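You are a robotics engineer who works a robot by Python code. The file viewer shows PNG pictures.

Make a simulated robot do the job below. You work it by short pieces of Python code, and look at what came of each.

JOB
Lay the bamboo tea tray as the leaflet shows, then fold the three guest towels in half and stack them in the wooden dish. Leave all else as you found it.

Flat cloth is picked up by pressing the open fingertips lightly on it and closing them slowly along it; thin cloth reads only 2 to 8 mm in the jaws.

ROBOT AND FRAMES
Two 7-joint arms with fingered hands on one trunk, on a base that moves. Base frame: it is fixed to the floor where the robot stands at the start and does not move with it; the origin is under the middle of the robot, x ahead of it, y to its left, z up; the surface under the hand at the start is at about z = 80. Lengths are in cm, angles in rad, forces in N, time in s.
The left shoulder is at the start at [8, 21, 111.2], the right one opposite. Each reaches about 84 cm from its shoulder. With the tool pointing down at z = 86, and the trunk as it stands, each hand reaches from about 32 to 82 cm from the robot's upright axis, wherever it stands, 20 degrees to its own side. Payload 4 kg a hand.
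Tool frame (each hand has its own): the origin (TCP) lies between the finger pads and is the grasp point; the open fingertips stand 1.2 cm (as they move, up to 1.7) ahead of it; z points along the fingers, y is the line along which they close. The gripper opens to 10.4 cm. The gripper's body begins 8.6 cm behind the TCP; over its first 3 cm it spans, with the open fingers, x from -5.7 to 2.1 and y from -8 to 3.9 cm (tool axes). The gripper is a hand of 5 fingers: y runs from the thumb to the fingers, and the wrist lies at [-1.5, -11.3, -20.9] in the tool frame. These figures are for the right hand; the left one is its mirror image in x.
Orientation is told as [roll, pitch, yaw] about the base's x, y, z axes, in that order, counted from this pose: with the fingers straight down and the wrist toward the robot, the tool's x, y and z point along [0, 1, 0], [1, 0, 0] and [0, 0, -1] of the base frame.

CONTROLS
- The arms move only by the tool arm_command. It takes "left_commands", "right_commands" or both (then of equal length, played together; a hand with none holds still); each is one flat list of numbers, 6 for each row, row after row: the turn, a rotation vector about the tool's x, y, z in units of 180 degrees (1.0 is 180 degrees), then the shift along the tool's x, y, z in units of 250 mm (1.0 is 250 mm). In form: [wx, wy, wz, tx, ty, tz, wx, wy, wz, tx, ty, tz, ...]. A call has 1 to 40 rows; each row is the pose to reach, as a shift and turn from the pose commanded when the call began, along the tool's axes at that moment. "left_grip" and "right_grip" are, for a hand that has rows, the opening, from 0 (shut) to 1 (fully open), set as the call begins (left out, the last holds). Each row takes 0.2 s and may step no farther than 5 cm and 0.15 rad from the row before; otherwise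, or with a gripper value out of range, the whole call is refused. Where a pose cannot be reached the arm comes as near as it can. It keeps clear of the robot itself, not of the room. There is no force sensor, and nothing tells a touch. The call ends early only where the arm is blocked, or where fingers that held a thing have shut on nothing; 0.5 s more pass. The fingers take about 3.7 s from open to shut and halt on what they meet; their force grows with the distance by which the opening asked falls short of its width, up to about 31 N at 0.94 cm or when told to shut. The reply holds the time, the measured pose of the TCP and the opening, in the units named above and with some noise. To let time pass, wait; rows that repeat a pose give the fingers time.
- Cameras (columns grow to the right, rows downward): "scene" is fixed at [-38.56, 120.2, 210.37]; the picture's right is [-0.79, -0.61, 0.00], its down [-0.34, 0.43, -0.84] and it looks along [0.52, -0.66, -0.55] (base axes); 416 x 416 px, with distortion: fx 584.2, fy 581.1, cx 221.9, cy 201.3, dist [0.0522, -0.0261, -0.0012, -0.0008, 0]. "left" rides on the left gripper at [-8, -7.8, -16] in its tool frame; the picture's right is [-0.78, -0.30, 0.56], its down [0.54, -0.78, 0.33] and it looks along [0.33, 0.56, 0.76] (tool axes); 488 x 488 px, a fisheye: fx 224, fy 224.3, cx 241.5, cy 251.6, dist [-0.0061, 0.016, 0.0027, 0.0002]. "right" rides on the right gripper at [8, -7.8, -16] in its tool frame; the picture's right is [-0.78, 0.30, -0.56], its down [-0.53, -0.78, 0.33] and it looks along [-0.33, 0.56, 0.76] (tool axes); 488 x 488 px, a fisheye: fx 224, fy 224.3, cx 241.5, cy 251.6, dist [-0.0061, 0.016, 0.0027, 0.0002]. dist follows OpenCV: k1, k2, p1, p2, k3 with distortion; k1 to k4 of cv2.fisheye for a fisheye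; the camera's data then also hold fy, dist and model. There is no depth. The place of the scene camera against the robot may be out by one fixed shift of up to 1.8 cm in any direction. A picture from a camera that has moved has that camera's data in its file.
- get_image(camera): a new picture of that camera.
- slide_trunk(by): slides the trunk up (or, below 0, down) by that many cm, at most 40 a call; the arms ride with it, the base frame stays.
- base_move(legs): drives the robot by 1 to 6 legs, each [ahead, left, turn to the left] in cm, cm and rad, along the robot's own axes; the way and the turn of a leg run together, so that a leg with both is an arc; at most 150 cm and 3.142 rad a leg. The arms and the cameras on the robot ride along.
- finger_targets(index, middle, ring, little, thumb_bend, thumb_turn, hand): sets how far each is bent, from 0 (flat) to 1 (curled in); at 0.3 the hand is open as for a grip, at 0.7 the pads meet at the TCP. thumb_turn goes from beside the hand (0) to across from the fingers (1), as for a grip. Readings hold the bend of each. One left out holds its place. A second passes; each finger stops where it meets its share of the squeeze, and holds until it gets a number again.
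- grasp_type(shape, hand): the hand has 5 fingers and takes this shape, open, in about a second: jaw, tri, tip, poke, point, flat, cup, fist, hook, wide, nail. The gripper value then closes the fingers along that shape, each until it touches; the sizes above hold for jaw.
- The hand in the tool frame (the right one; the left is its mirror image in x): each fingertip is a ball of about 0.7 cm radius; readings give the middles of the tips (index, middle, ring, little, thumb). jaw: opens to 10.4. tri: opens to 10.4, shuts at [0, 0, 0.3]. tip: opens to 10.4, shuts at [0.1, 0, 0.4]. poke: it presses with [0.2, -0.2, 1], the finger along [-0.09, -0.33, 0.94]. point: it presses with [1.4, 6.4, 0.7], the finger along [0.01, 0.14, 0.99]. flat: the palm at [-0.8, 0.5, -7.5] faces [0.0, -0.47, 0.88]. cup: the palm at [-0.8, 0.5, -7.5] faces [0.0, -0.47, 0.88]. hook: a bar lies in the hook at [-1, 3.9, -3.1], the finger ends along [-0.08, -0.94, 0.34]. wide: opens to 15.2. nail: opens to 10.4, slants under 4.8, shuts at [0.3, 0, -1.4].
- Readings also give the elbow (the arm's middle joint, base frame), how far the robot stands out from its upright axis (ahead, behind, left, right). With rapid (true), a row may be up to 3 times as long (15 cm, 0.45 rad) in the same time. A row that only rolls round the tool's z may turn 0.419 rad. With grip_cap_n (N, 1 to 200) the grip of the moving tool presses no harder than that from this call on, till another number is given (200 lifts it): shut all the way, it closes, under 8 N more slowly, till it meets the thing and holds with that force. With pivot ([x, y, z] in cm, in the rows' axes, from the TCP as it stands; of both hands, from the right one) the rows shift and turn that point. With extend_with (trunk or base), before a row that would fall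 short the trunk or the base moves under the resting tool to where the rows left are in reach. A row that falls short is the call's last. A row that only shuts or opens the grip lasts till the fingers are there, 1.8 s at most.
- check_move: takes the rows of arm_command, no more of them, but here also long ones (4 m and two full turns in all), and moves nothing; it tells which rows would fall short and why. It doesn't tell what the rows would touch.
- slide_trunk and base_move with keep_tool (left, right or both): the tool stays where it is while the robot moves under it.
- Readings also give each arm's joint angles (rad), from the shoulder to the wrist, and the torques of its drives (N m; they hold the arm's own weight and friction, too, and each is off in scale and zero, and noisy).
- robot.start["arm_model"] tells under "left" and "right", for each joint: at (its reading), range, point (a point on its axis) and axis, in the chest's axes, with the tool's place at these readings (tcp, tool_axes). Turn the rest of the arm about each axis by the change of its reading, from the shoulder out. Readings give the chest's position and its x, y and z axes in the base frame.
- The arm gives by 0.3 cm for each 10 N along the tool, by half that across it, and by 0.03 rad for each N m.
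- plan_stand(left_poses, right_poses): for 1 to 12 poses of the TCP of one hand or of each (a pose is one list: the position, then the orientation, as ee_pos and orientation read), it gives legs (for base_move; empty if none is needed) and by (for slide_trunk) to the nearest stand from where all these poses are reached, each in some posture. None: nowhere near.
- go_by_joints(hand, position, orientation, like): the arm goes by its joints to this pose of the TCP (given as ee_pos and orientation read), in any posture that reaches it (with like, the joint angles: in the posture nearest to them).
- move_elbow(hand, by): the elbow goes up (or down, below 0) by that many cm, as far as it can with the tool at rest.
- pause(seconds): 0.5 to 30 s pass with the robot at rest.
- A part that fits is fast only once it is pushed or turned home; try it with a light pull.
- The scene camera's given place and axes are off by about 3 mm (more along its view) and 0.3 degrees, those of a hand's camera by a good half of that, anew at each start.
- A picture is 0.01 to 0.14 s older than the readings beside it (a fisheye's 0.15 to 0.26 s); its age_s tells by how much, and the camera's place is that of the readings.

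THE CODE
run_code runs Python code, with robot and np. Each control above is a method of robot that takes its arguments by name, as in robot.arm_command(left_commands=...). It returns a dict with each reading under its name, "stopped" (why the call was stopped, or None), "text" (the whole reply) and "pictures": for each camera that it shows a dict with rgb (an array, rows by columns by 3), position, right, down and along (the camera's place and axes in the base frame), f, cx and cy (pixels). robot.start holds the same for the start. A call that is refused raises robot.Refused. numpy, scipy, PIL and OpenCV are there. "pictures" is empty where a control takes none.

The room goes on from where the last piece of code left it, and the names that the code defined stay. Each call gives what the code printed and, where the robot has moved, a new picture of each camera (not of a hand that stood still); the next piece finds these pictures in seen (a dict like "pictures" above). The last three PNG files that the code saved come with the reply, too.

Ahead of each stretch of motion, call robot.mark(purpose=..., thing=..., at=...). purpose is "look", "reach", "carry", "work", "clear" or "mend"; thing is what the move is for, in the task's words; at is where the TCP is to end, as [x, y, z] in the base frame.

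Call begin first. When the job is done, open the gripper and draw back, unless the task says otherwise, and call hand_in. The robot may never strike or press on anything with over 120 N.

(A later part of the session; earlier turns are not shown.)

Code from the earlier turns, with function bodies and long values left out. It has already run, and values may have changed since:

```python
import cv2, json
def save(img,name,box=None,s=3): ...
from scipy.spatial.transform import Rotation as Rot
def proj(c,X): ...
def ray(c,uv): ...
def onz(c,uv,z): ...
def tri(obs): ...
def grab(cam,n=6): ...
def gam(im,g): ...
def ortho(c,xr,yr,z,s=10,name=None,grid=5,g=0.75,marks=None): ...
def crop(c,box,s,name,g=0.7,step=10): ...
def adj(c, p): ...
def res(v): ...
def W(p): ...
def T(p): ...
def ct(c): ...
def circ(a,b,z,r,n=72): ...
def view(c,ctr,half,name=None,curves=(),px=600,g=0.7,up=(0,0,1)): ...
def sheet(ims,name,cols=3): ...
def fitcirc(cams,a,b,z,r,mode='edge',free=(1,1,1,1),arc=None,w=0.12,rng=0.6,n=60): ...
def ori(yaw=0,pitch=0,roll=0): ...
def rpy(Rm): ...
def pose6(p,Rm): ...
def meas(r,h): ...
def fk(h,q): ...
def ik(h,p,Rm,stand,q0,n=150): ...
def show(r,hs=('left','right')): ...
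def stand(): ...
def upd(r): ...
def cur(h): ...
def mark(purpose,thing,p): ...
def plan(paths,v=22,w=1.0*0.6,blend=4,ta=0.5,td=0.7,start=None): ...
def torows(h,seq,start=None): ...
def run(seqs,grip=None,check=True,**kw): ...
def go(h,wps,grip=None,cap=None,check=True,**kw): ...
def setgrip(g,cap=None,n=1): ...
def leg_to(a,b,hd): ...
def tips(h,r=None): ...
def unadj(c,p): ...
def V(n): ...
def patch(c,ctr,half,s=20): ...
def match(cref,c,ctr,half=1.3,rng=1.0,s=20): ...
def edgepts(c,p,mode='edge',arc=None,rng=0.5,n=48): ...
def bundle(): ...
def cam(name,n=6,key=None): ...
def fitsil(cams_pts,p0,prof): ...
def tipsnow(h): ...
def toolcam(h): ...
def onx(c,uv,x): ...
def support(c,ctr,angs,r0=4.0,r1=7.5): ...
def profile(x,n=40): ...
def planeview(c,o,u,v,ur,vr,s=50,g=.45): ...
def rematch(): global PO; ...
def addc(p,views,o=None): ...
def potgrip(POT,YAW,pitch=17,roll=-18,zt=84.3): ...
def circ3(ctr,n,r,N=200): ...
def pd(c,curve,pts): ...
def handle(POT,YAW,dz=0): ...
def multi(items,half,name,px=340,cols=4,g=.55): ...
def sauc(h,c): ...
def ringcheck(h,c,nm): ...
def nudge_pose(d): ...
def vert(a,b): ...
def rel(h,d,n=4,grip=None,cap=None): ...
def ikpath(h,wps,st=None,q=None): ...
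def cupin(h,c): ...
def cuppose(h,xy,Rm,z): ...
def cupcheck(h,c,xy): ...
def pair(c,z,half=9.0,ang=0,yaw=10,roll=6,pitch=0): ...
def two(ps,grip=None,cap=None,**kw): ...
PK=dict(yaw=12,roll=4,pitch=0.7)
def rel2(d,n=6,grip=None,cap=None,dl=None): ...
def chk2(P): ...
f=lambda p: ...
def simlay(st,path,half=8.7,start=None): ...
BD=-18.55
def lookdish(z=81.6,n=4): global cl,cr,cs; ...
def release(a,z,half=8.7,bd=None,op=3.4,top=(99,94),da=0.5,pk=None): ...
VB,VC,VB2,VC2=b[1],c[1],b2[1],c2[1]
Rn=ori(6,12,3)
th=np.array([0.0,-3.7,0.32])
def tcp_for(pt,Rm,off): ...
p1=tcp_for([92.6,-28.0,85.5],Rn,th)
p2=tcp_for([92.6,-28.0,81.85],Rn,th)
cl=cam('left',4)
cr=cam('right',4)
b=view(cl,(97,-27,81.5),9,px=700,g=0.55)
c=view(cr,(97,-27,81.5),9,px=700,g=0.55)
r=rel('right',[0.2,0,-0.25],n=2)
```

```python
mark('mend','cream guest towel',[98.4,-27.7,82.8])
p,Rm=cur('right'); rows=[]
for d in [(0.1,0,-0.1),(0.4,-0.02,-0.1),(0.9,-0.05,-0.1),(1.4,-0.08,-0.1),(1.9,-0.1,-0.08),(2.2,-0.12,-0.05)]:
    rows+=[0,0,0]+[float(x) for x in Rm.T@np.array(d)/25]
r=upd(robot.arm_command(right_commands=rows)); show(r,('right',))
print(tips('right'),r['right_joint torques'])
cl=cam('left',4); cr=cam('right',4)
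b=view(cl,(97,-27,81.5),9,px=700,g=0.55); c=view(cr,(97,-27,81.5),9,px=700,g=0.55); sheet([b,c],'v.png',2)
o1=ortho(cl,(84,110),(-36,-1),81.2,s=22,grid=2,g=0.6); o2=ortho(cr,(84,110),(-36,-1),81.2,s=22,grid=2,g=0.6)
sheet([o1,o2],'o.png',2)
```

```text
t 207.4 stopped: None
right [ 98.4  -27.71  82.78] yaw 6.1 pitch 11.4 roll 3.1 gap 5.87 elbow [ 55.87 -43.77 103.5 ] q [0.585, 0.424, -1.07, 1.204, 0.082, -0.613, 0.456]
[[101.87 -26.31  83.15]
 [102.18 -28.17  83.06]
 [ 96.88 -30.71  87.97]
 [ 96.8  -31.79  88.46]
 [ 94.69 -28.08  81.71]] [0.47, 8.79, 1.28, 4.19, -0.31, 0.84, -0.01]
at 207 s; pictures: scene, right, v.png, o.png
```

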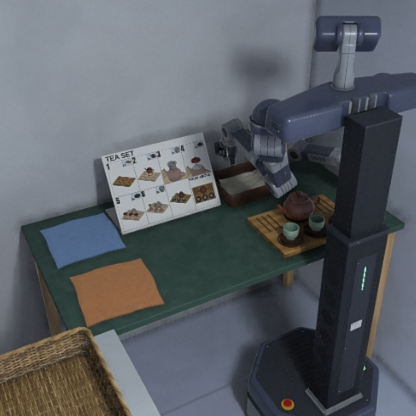

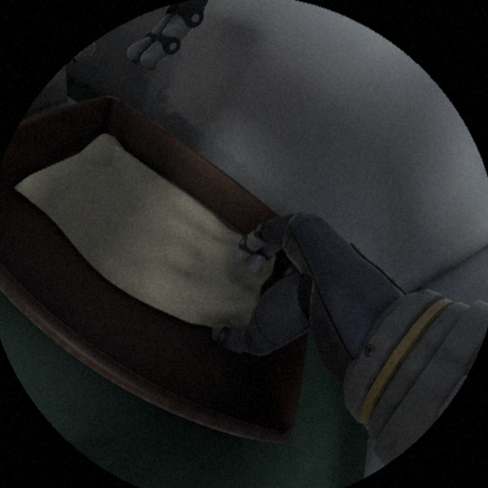

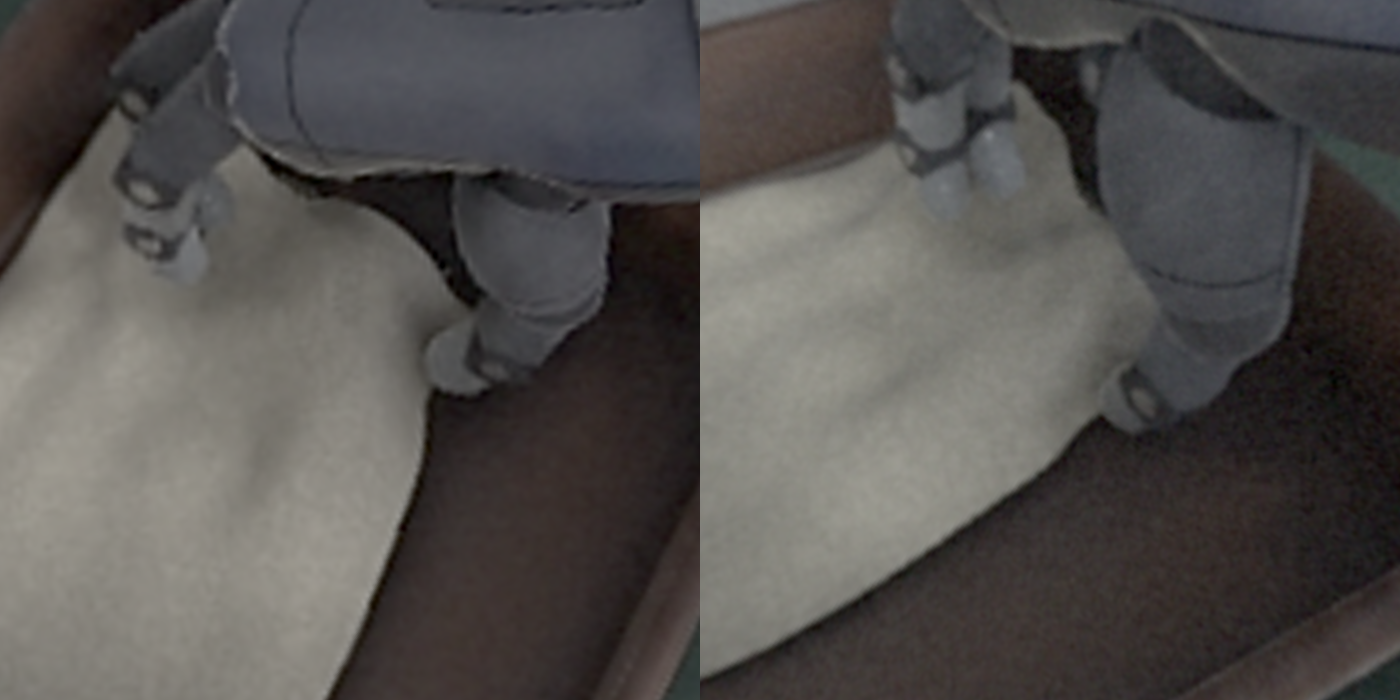

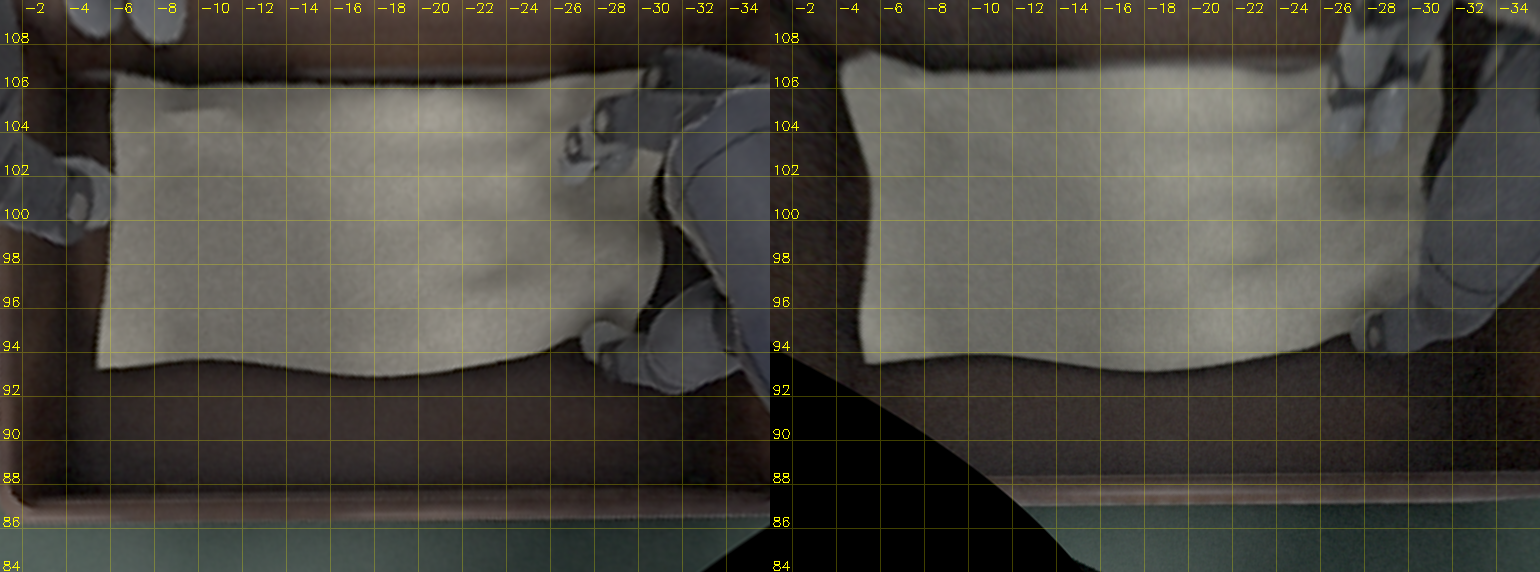

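```python
P=pair([96,BD],96,half=9.5,**PK)
mark('clear','cream guest towel',P['right'][0])
p,Rm=cur('right')
r=go('right',[(p+[0,0,5],Rm),P['right']],v=[10,16],blend=2)
lookdish(81.3,6)
```

```text
t 209.4 stopped: None
right [ 95.95 -28.11  95.87] yaw 12.1 pitch 1.1 roll 3.7 gap 5.91 elbow [ 60.34 -47.83 106.8 ] q [0.637, 0.658, -1.066, 1.539, 0.452, -1.189, 0.318]
at 209 s; pictures: scene, right, v.png, o.png
```

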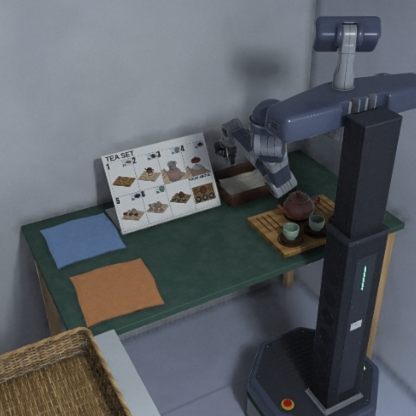

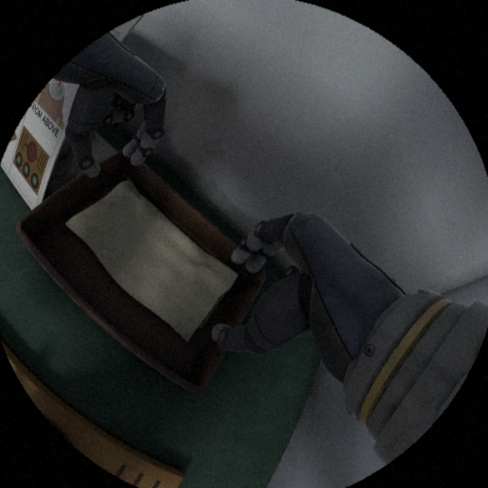

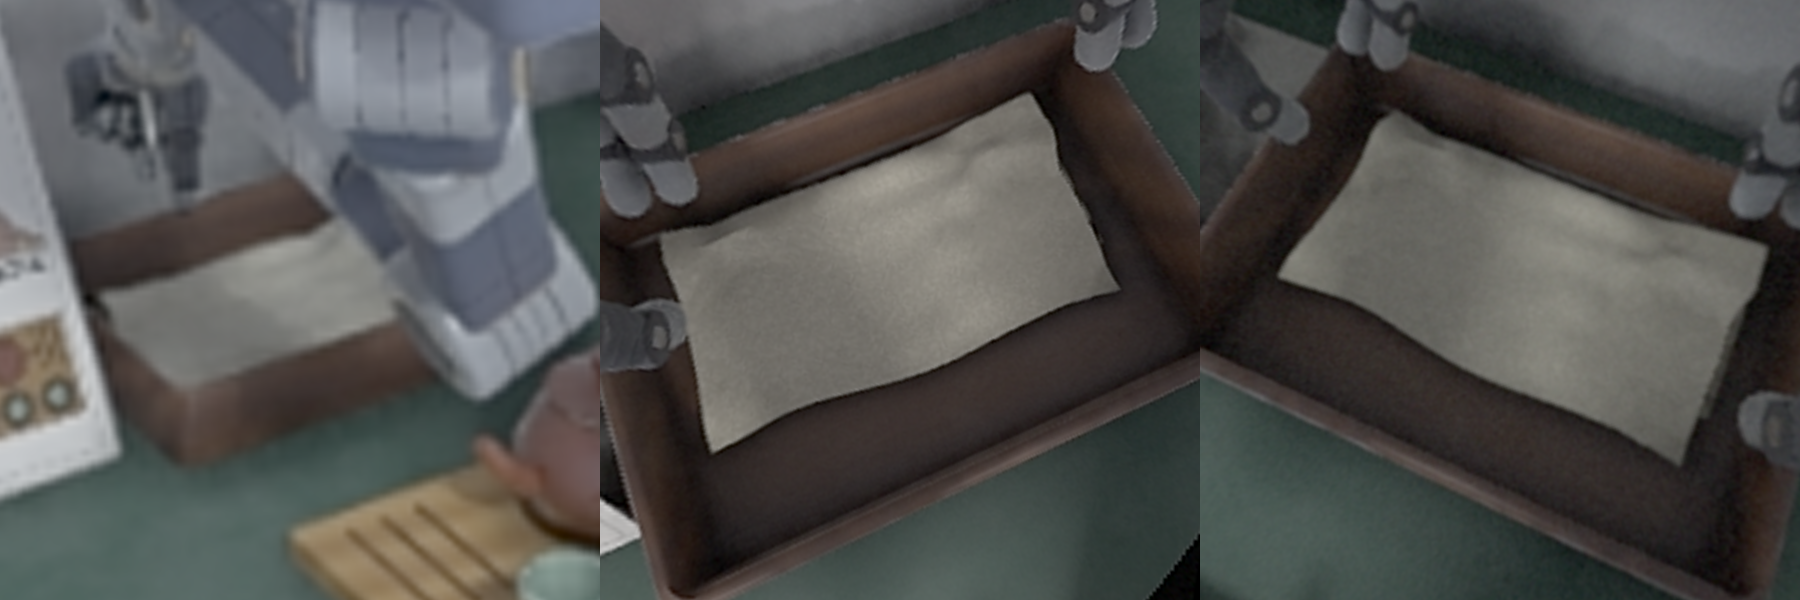

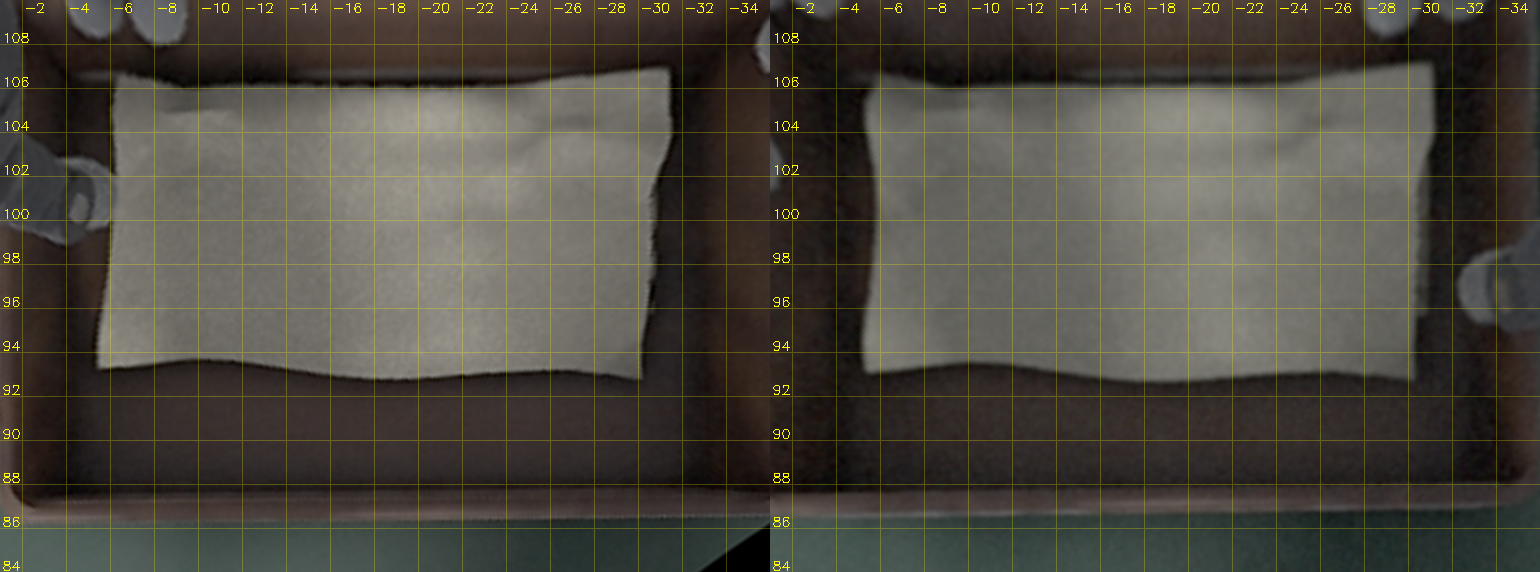

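```python
cs=cam('scene',12)
o=ortho(cs,(44,114),(34,76),80.3,s=16,grid=5,g=0.8,name='o.png')
def quad(c,ctr,z=80.3,half=19,s=12,col=None):
    xr=(ctr[0]-half,ctr[0]+half); yr=(ctr[1]-half,ctr[1]+half)
    im=ortho(c,xr,yr,z,s=s,grid=0,g=1.0).astype(np.float32); im=cv2.GaussianBlur(im,(0,0),1.5)
    n=im.shape[0]//2; ref=np.median(im[n-30:n+30,n-30:n+30].reshape(-1,3),0)
    ch=im/(im.sum(2,keepdims=True)+1); rc=ref/ref.sum()
    bg=np.array(col) if col is not None else None
    return im,ch,rc,xr,yr
for nm,ct_ in [('orange',(62.9,54.5)),('blue',(95.9,55.4))]:
    im,ch,rc,xr,yr=quad(cs,ct_)
    v=(im[...,0]-im[...,1]) if nm=='orange' else (im[...,2]-im[...,1])
    n=im.shape[0]//2; hi=np.median(v[n-40:n+40,n-40:n+40]); lo=np.percentile(v,15)
    m=(v>(hi+lo)/2).astype(np.uint8); k,lab=cv2.connectedComponents(m); m=(lab==lab[n,n])
    R_,C_=np.nonzero(m); P=np.c_[xr[1]-R_/12,yr[1]-C_/12]
    rect=cv2.minAreaRect(P.astype(np.float32)); print(nm,P.mean(0),m.sum()/144,rect)
    for d in [(1,1),(1,-1),(-1,-1),(-1,1)]: print('  ',P[np.argmax(P@np.array(d))])
```

```text
orange [62.11 55.06] 672.5625 ((60.024993896484375, 57.291656494140625), (32.24999237060547, 32.41666030883789), 0.0)
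   [75.98 65.67]
   [74.32 41.42]
   [49.23 43.17]
   [43.9 73.5]
blue [95.66 55.25] 639.0069444444445 ((95.73332977294922, 55.233333587646484), (25.833335876464844, 26.5), 90.0)
   [107.82  67.48]
   [107.9   43.23]
   [82.82 43.48]
   [82.57 67.9 ]
at 209 s; pictures: o.png
```

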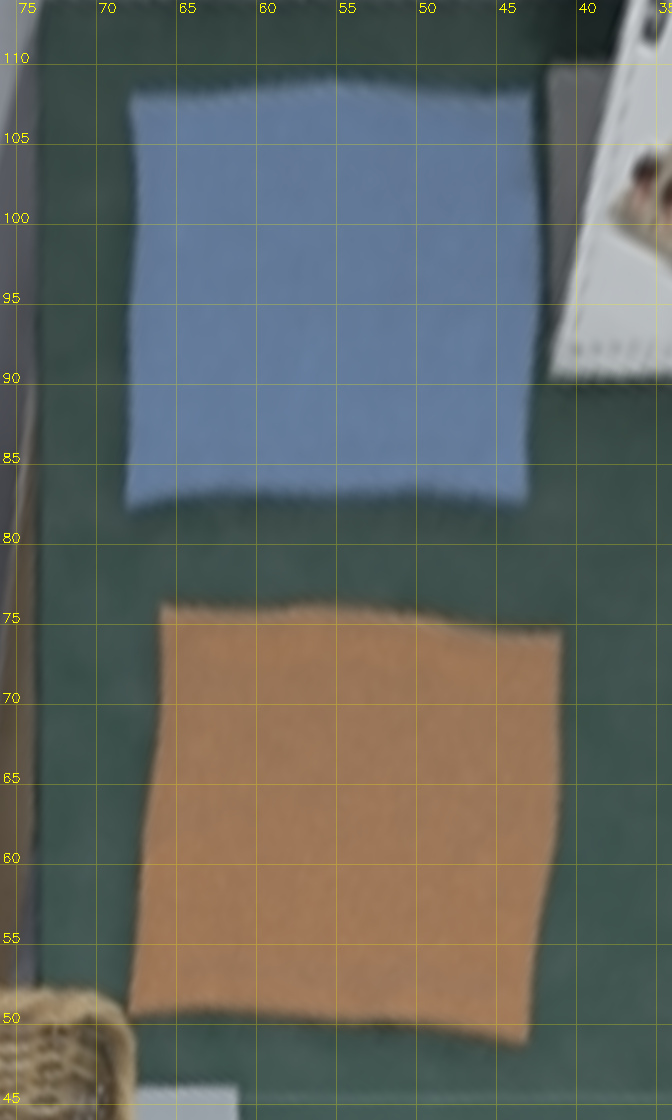

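```python
PK2=dict(yaw=3,roll=5,pitch=0.9)
s0=stand()
for tgt in [(23,30,0),(22,30,12)]:
    print('---',tgt)
    # hover pose above the orange as seen from the target stand, mapped back to the present stand
    def mapback(P,tgt,s0):
        Rz=Rot.from_euler('z',s0[2]-tgt[2],degrees=True).as_matrix()
        return {h:(Rz@(P[h][0]-[tgt[0],tgt[1],0])+[s0[0],s0[1],0],Rz@P[h][1]) for h in P}
    H=mapback(pair([62.3,54.4],93,half=9.6,ang=-4.3,**PK2),tgt,s0); G=mapback(pair([62.3,54.4],81.4,half=9.6,ang=-4.3,**PK2),tgt,s0)
    M=pair([86,-17],98,half=9.6,**PK2)
    for h in ('left','right'): ikpath(h,[M[h],H[h],G[h]])
```

```text
--- (23, 30, 0)
left [86.  -7.4 98. ] err 0.0 q [-1.1   0.31  0.87  1.89 -0.24 -1.42  0.1 ] elbow [ 49.41  -1.06 102.18] wrist [ 74.52  -3.48 118.53]
left [79.36 19.41 93.  ] err 0.0 q [-0.49  0.22  1.33  1.86  0.37 -1.59 -0.89] elbow [ 51.51   2.19 101.73] wrist [ 68.23  24.21 113.53]
left [79.36 19.41 81.4 ] err 0.0 q [-0.72 -0.11  1.3   1.55  0.64 -1.1  -0.83] elbow [ 43.09   7.72 101.35] wrist [ 68.22  24.21 101.93]
right [ 86.  -26.6  98. ] err 0.0 q [ 0.83  0.37 -1.19  1.94  0.17 -1.42  0.46] elbow [ 52.62 -44.06 103.02] wrist [ 74.52 -30.52 118.54]
right [77.88  0.27 93.  ] err 0.0 q [-0.31  0.63 -1.11  1.48 -0.08 -1.59  1.44] elbow [ 63.7  -31.87 106.42] wrist [ 66.13  -2.76 113.54]
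right [77.88  0.27 81.4 ] err 0.0 q [-0.34  0.53 -1.18  1.18 -0.18 -1.27  1.59] elbow [ 61.27 -32.28 104.9 ] wrist [ 66.13  -2.75 101.94]
--- (22, 30, 12)
left [86.  -7.4 98. ] err 0.0 q [-1.1   0.31  0.87  1.89 -0.24 -1.42  0.1 ] elbow [ 49.41  -1.06 102.18] wrist [ 74.52  -3.48 118.53]
left [86.51 10.12 93.  ] err 0.0 q [-0.52  0.33  1.06  1.73  0.26 -1.52 -0.84] elbow [ 53.96   0.75 102.47] wrist [ 76.61  17.13 113.53]
left [86.51 10.12 81.4 ] err 0.0 q [-0.58  0.2   1.1   1.43  0.4  -1.16 -0.95] elbow [ 50.41   2.4  101.56] wrist [ 76.61  17.13 101.93]
right [ 86.  -26.6  98. ] err 0.0 q [ 0.83  0.37 -1.19  1.94  0.17 -1.42  0.46] elbow [ 52.62 -44.06 103.02] wrist [ 74.52 -30.52 118.54]
right [81.08 -8.29 93.  ] err 0.0 q [-0.05  0.51 -1.14  1.61 -0.18 -1.65  1.42] elbow [ 61.07 -36.42 104.65] wrist [ 68.95  -8.81 113.54]
right [81.08 -8.29 81.4 ] err 0.0 q [-0.03  0.4  -1.21  1.31 -0.29 -1.32  1.56] elbow [ 58.11 -36.81 103.31] wrist [ 68.95  -8.81 101.94]
at 209 s; pictures: none, as the robot has not moved
```

```python
tgt=(23,30,0); s0=stand()
H=mapback(pair([62.3,54.4],92,half=9.6,ang=-4.3,**PK2),tgt,s0)
M=pair([86,-16],98,half=9.6,**PK2)
mark('reach','orange guest towel',[61.6,44.8,92])
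r=two([M,H],grip=6/10.4,v=24,blend=6)
r=upd(robot.base_move(legs=[leg_to(*tgt)])); show(r); print(stand(), r['stopped'])
cs=cam('scene',3); cl=cam('left',4); cr=cam('right',4)
o1=ortho(cl,(45,81),(36,73),80.3,s=20,grid=2,g=0.7); o2=ortho(cr,(45,81),(36,73),80.3,s=20,grid=2,g=0.7)
sheet([o1,o2],'o.png',2)
```

```text
t 212.7 stopped: None
left [79.31 19.43 91.86] yaw -7.4 pitch 1.2 roll -5.1 gap 5.97 elbow [ 50.81   1.85 101.6 ] q [-0.511, 0.178, 1.368, 1.843, 0.421, -1.559, -0.913]
right [77.98  0.37 92.12] yaw -1.5 pitch 0.6 roll 4.9 gap 5.91 elbow [ 63.88 -32.04 106.4 ] q [-0.342, 0.63, -1.112, 1.443, -0.084, -1.574, 1.459]
t 216.1 stopped: None
left [63.18 64.42 91.86] yaw -7.6 pitch 0.9 roll -5.4 gap 5.97 elbow [ 35.02  46.87 101.6 ] q [-0.499, 0.188, 1.361, 1.841, 0.412, -1.571, -0.916]
right [61.8  45.36 92.08] yaw -1.7 pitch 0.6 roll 4.9 gap 5.91 elbow [ 47.64  13.   106.4 ] q [-0.342, 0.63, -1.112, 1.443, -0.084, -1.574, 1.459]
(np.float64(23.282359727673352), np.float64(30.202343046711025), np.float64(-0.5350442774422441), 131.16) None
at 216 s; pictures: scene, right, left, o.png
```

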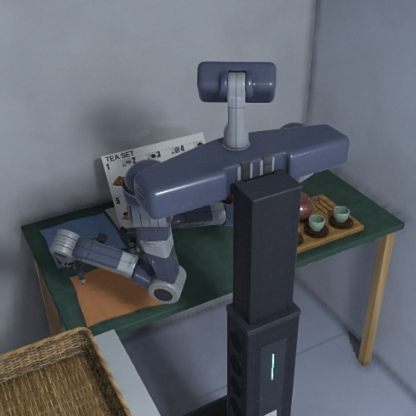

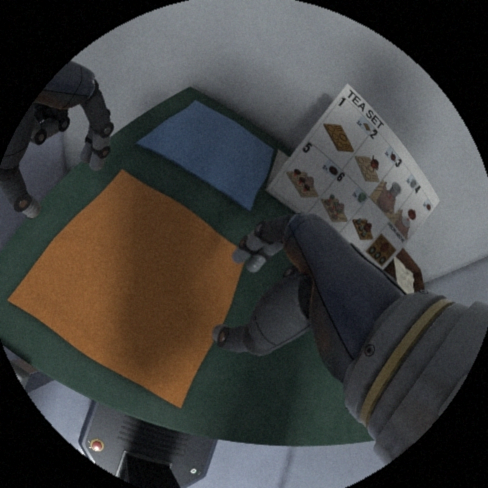

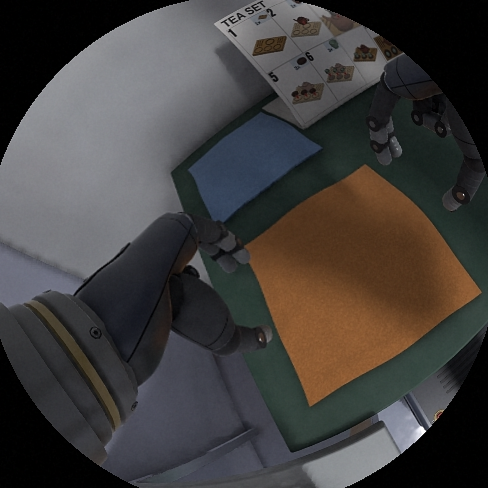

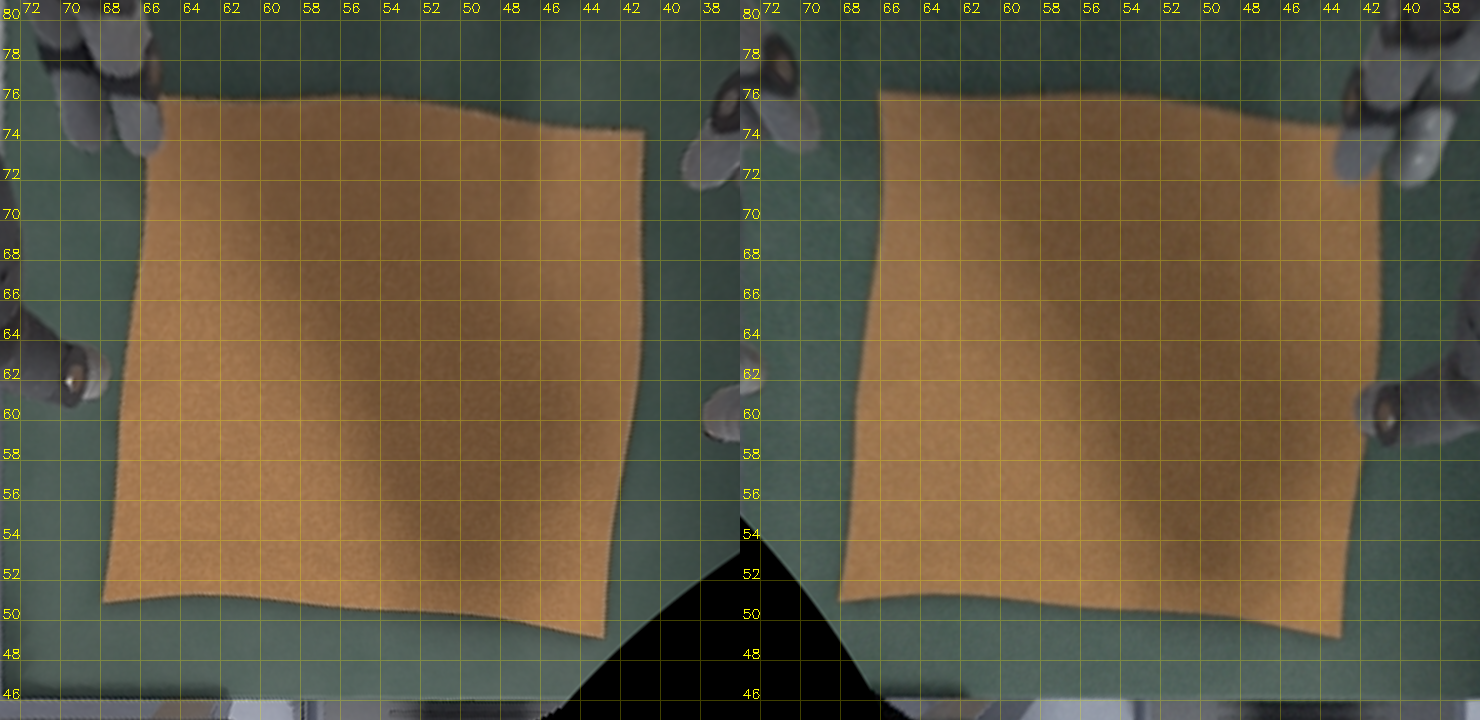

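```python
PK2=dict(yaw=3,roll=5,pitch=1.15); CO=[62.5,54.15]; AO=-4.8
G=pair(CO,81.3,half=9.6,ang=AO,**PK2)
mark('reach','orange guest towel',G['right'][0])
r=two([pair(CO,83,half=9.6,ang=AO,**PK2),G],v=[14,5],blend=1)
print(tips('left'),tips('right'))
```

```text
t 218.1 stopped: None
left [63.34 63.65 81.47] yaw -7.6 pitch 1.0 roll -4.9 gap 6.01 elbow [ 26.35  52.83 101.6 ] q [-0.686, -0.143, 1.246, 1.566, 0.663, -1.079, -0.808]
right [61.73 44.53 81.47] yaw -1.6 pitch 1.2 roll 5.1 gap 5.91 elbow [ 44.98  11.86 104.7 ] q [-0.337, 0.515, -1.18, 1.19, -0.197, -1.281, 1.592]
[[66.79 62.28 81.21]
 [67.14 64.05 81.11]
 [62.95 66.7  86.74]
 [62.97 67.87 87.25]
 [59.49 64.09 81.12]] [[65.54 45.38 81.21]
 [65.42 43.59 81.06]
 [60.78 41.55 86.8 ]
 [60.64 40.46 87.28]
 [57.88 44.67 81.08]]
at 218 s; pictures: scene, right, left
```

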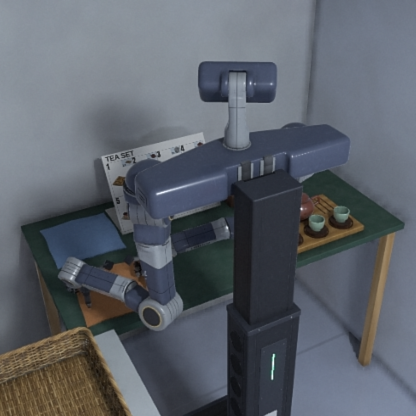

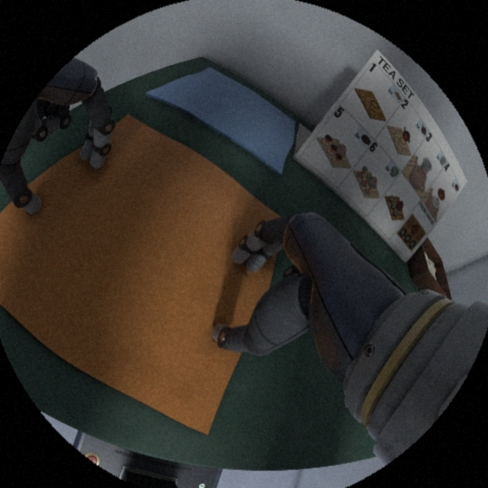

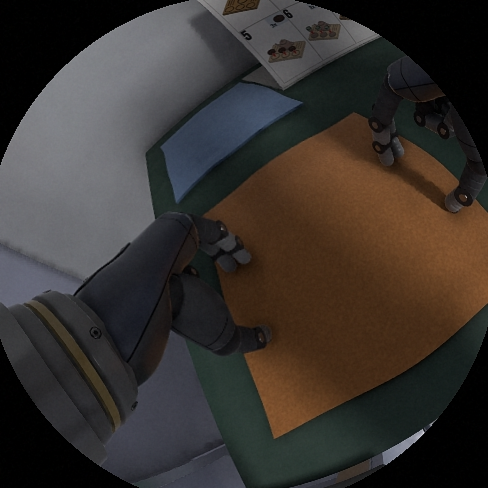

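```python
mark('work','orange guest towel',G['right'][0])
r=setgrip({'left':0,'right':0},cap=14,n=12)
print(r['left_fingertips'],r['right_fingertips']); print(tips('left'),tips('right'))
cl=cam('left',4); cr=cam('right',4)
o1=ortho(cl,(45,81),(36,73),80.3,s=20,grid=2,g=0.7); o2=ortho(cr,(45,81),(36,73),80.3,s=20,grid=2,g=0.7)
sheet([o1,o2],'o.png',2)
b=view(cl,cur('right')[0],6,px=600,g=0.6); c=view(cr,cur('left')[0],6,px=600,g=0.6); sheet([c,b],'v.png',2)
```

```text
t 223.2 stopped: None
left [63.28 63.59 81.41] yaw -7.6 pitch 0.9 roll -5.1 gap 0.43 elbow [ 26.35  52.83 101.6 ] q [-0.686, -0.145, 1.243, 1.564, 0.667, -1.079, -0.806]
right [61.67 44.58 81.43] yaw -1.6 pitch 1.2 roll 5.1 gap 0.33 elbow [ 44.94  11.95 104.7 ] q [-0.339, 0.515, -1.18, 1.189, -0.197, -1.281, 1.592]
[[-0.78, 0.29, 0.39], [0.94, 0.72, 0.14], [2.51, -0.48, -6.69], [3.71, -0.6, -6.97], [-0.04, -1.21, 0.34]] [[0.84, -0.17, 0.32], [-0.88, 0.19, 0.2], [-2.45, -0.51, -6.49], [-3.71, -0.5, -7.11], [0.14, -1.47, 0.16]]
[[63.47 62.74 81.1 ]
 [64.12 64.41 81.2 ]
 [63.11 66.73 87.84]
 [63.15 67.96 88.01]
 [62.08 63.68 81.06]] [[61.53 45.45 81.18]
 [61.84 43.71 81.16]
 [60.94 41.58 87.66]
 [60.91 40.27 88.17]
 [60.2  44.77 81.25]]
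at 223 s; pictures: scene, right, left, o.png, v.png
```

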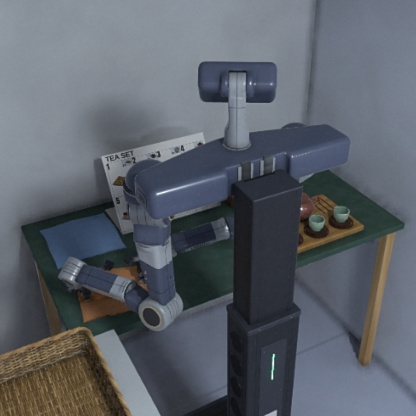

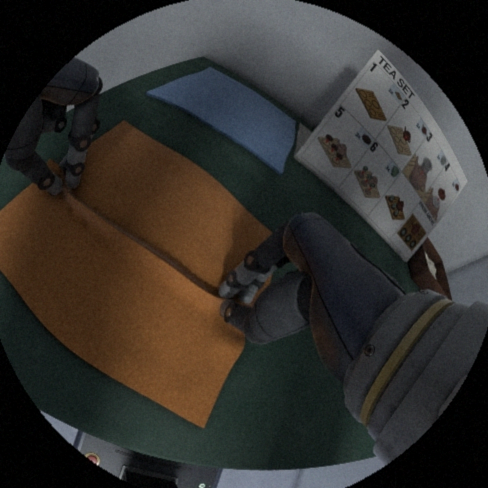

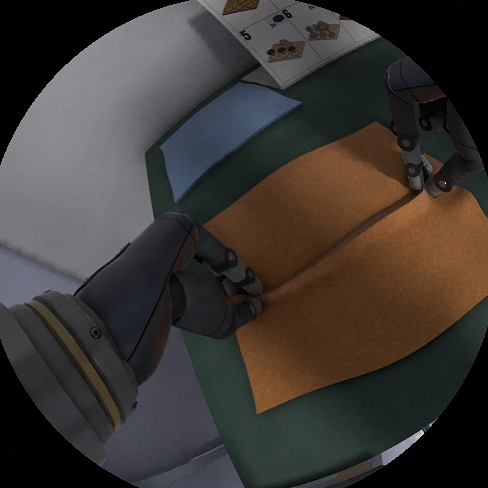

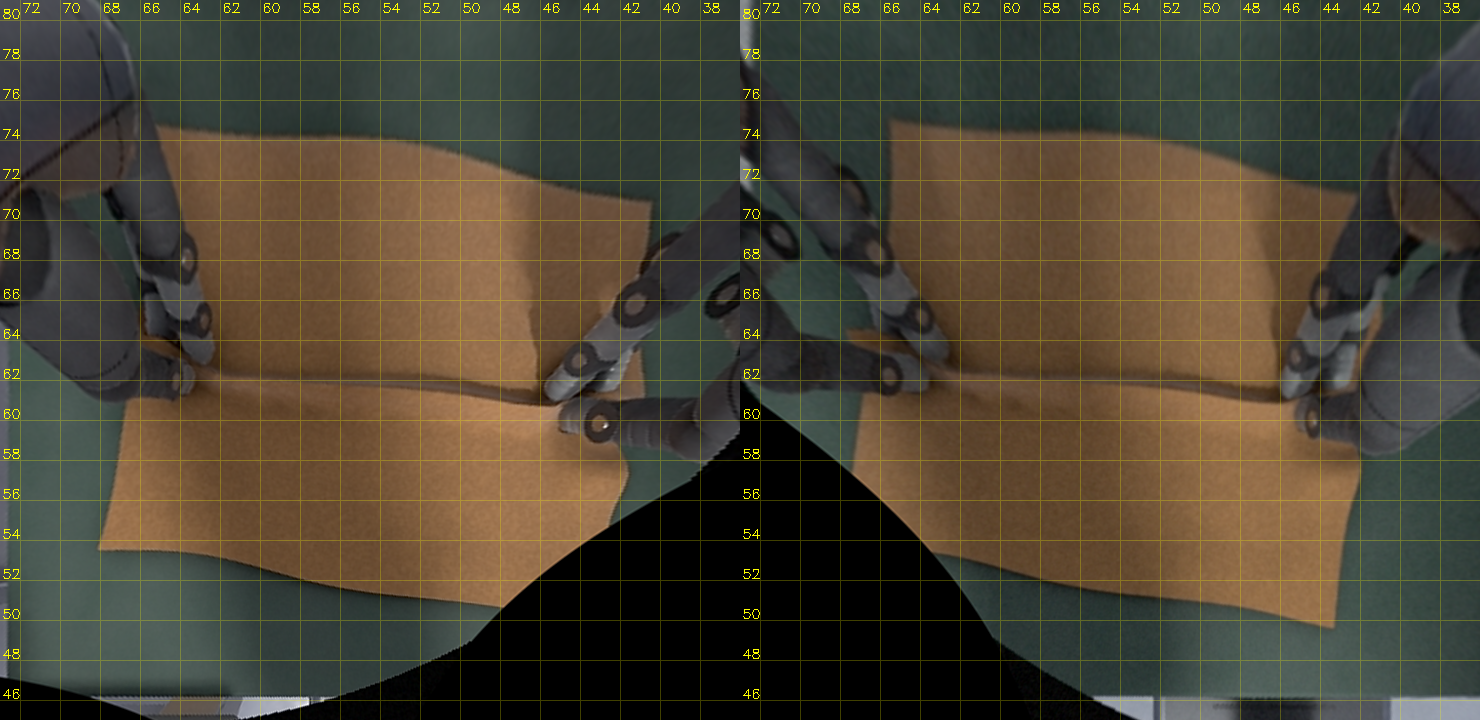

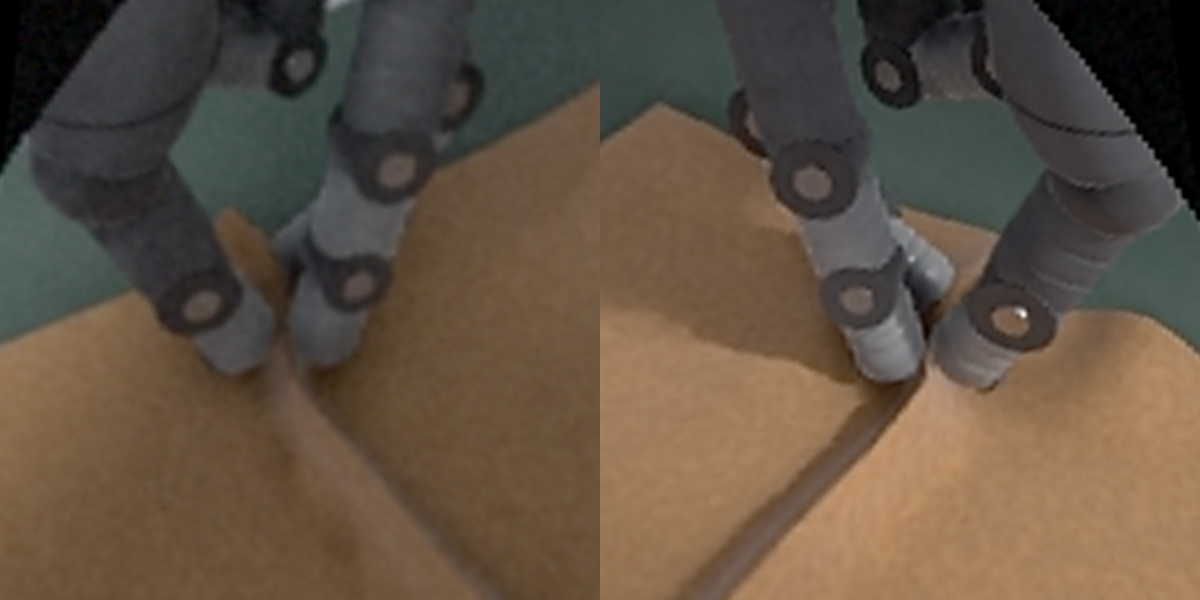

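```python
mark('work','orange guest towel',G['right'][0]+[0,0,4])
r=rel2([0,0,4],n=6)
print(r['left_fingertips'],r['right_fingertips'])
cl=cam('left',4); cr=cam('right',4)
o1=ortho(cl,(45,81),(36,73),80.3,s=20,grid=2,g=0.7); o2=ortho(cr,(45,81),(36,73),80.3,s=20,grid=2,g=0.7)
sheet([o1,o2],'o.png',2)
b=view(cl,cur('right')[0],7,px=600,g=0.6); c=view(cr,cur('left')[0],7,px=600,g=0.6); sheet([c,b],'v.png',2)
```

```text
t 224.9 stopped: None
left [63.33 63.68 85.31] yaw -7.6 pitch 1.1 roll -5.0 gap 0.43 elbow [ 27.08  52.16 101.5 ] q [-0.686, -0.115, 1.292, 1.686, 0.623, -1.21, -0.766]
right [61.67 44.57 85.32] yaw -1.7 pitch 1.2 roll 5.0 gap 0.0 elbow [ 45.33  11.79 104.9 ] q [-0.318, 0.529, -1.157, 1.311, -0.18, -1.389, 1.525]
[[-0.78, 0.29, 0.39], [0.94, 0.72, 0.14], [2.51, -0.48, -6.69], [3.71, -0.6, -6.97], [-0.04, -1.21, 0.34]] [[0.95, -0.07, 0.34], [-0.98, -0.28, 0.0], [-2.45, -0.51, -6.49], [-3.71, -0.5, -7.11], [0.1, -1.21, 0.14]]
at 225 s; pictures: scene, right, left, o.png, v.png
```

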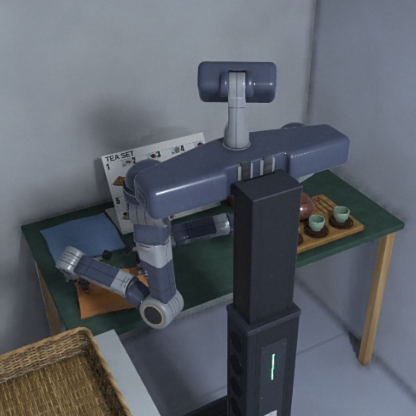

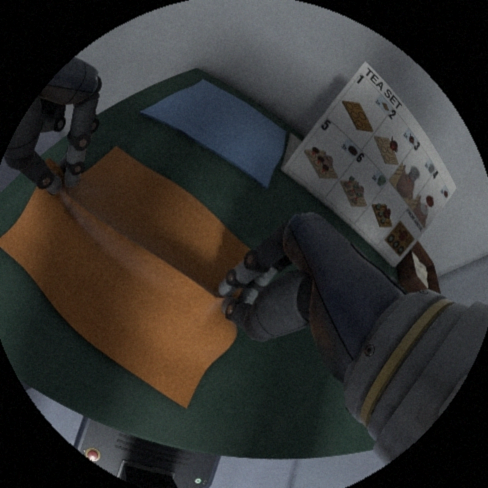

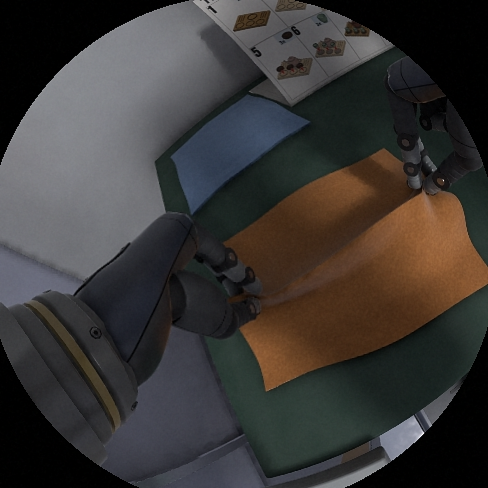

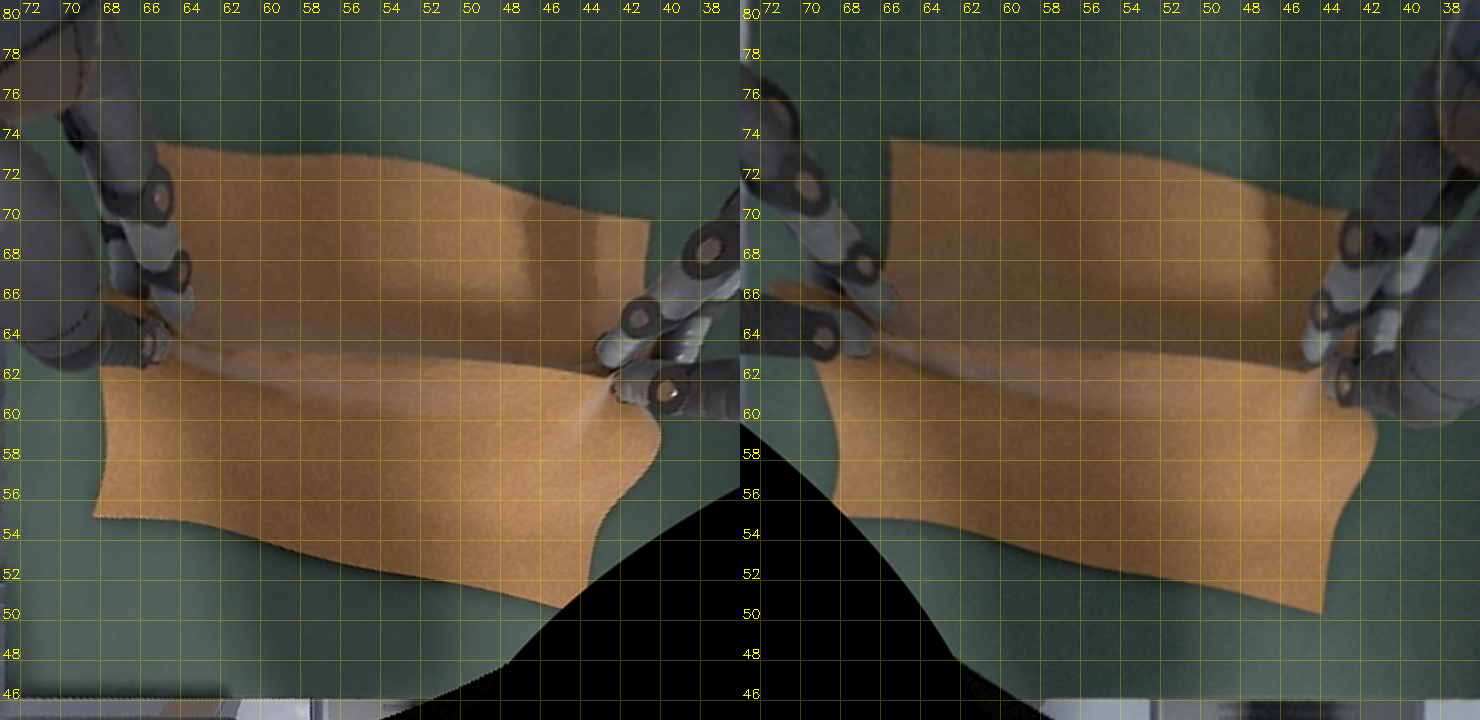

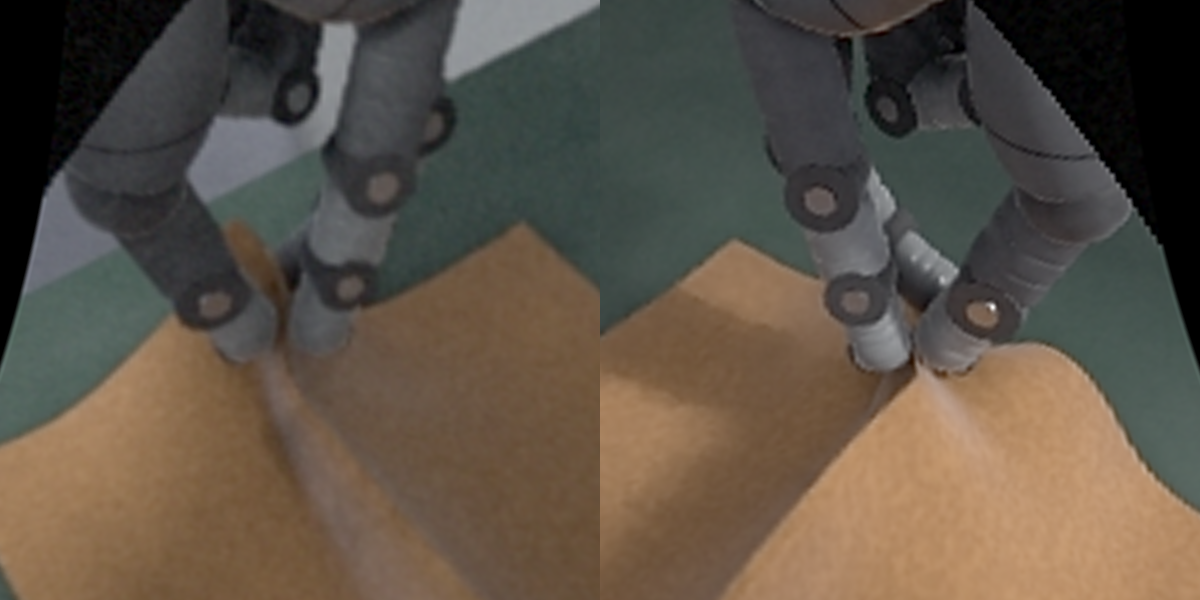

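```python
mark('mend','orange guest towel',[60.6,44.6,85.3])
r=rel('right',[-1.0,0.05,0],n=7,grip=4.2/10.4)
cl=cam('left',5); cr=cam('right',5)
o1=ortho(cl,(45,81),(36,73),80.3,s=20,grid=2,g=0.7); o2=ortho(cr,(45,81),(36,73),80.3,s=20,grid=2,g=0.7)
sheet([o1,o2],'o.png',2)
b=view(cl,(60.5,46,82),11,px=750,g=0.6); c=view(cr,(60.5,46,82),11,px=750,g=0.6); sheet([b,c],'v.png',2); VB,VC=b[1],c[1]
print(tips('right'))
```

```text
t 226.5 stopped: None
right [60.68 44.59 85.28] yaw -1.6 pitch 1.2 roll 5.0 gap 4.29 elbow [ 44.93  11.73 104.6 ] q [-0.323, 0.511, -1.162, 1.328, -0.195, -1.405, 1.538]
[[63.53 45.41 84.96]
 [63.42 43.67 84.85]
 [59.83 41.6  90.63]
 [59.74 40.49 91.08]
 [57.69 44.74 84.89]]
at 227 s; pictures: scene, right, o.png, v.png
```

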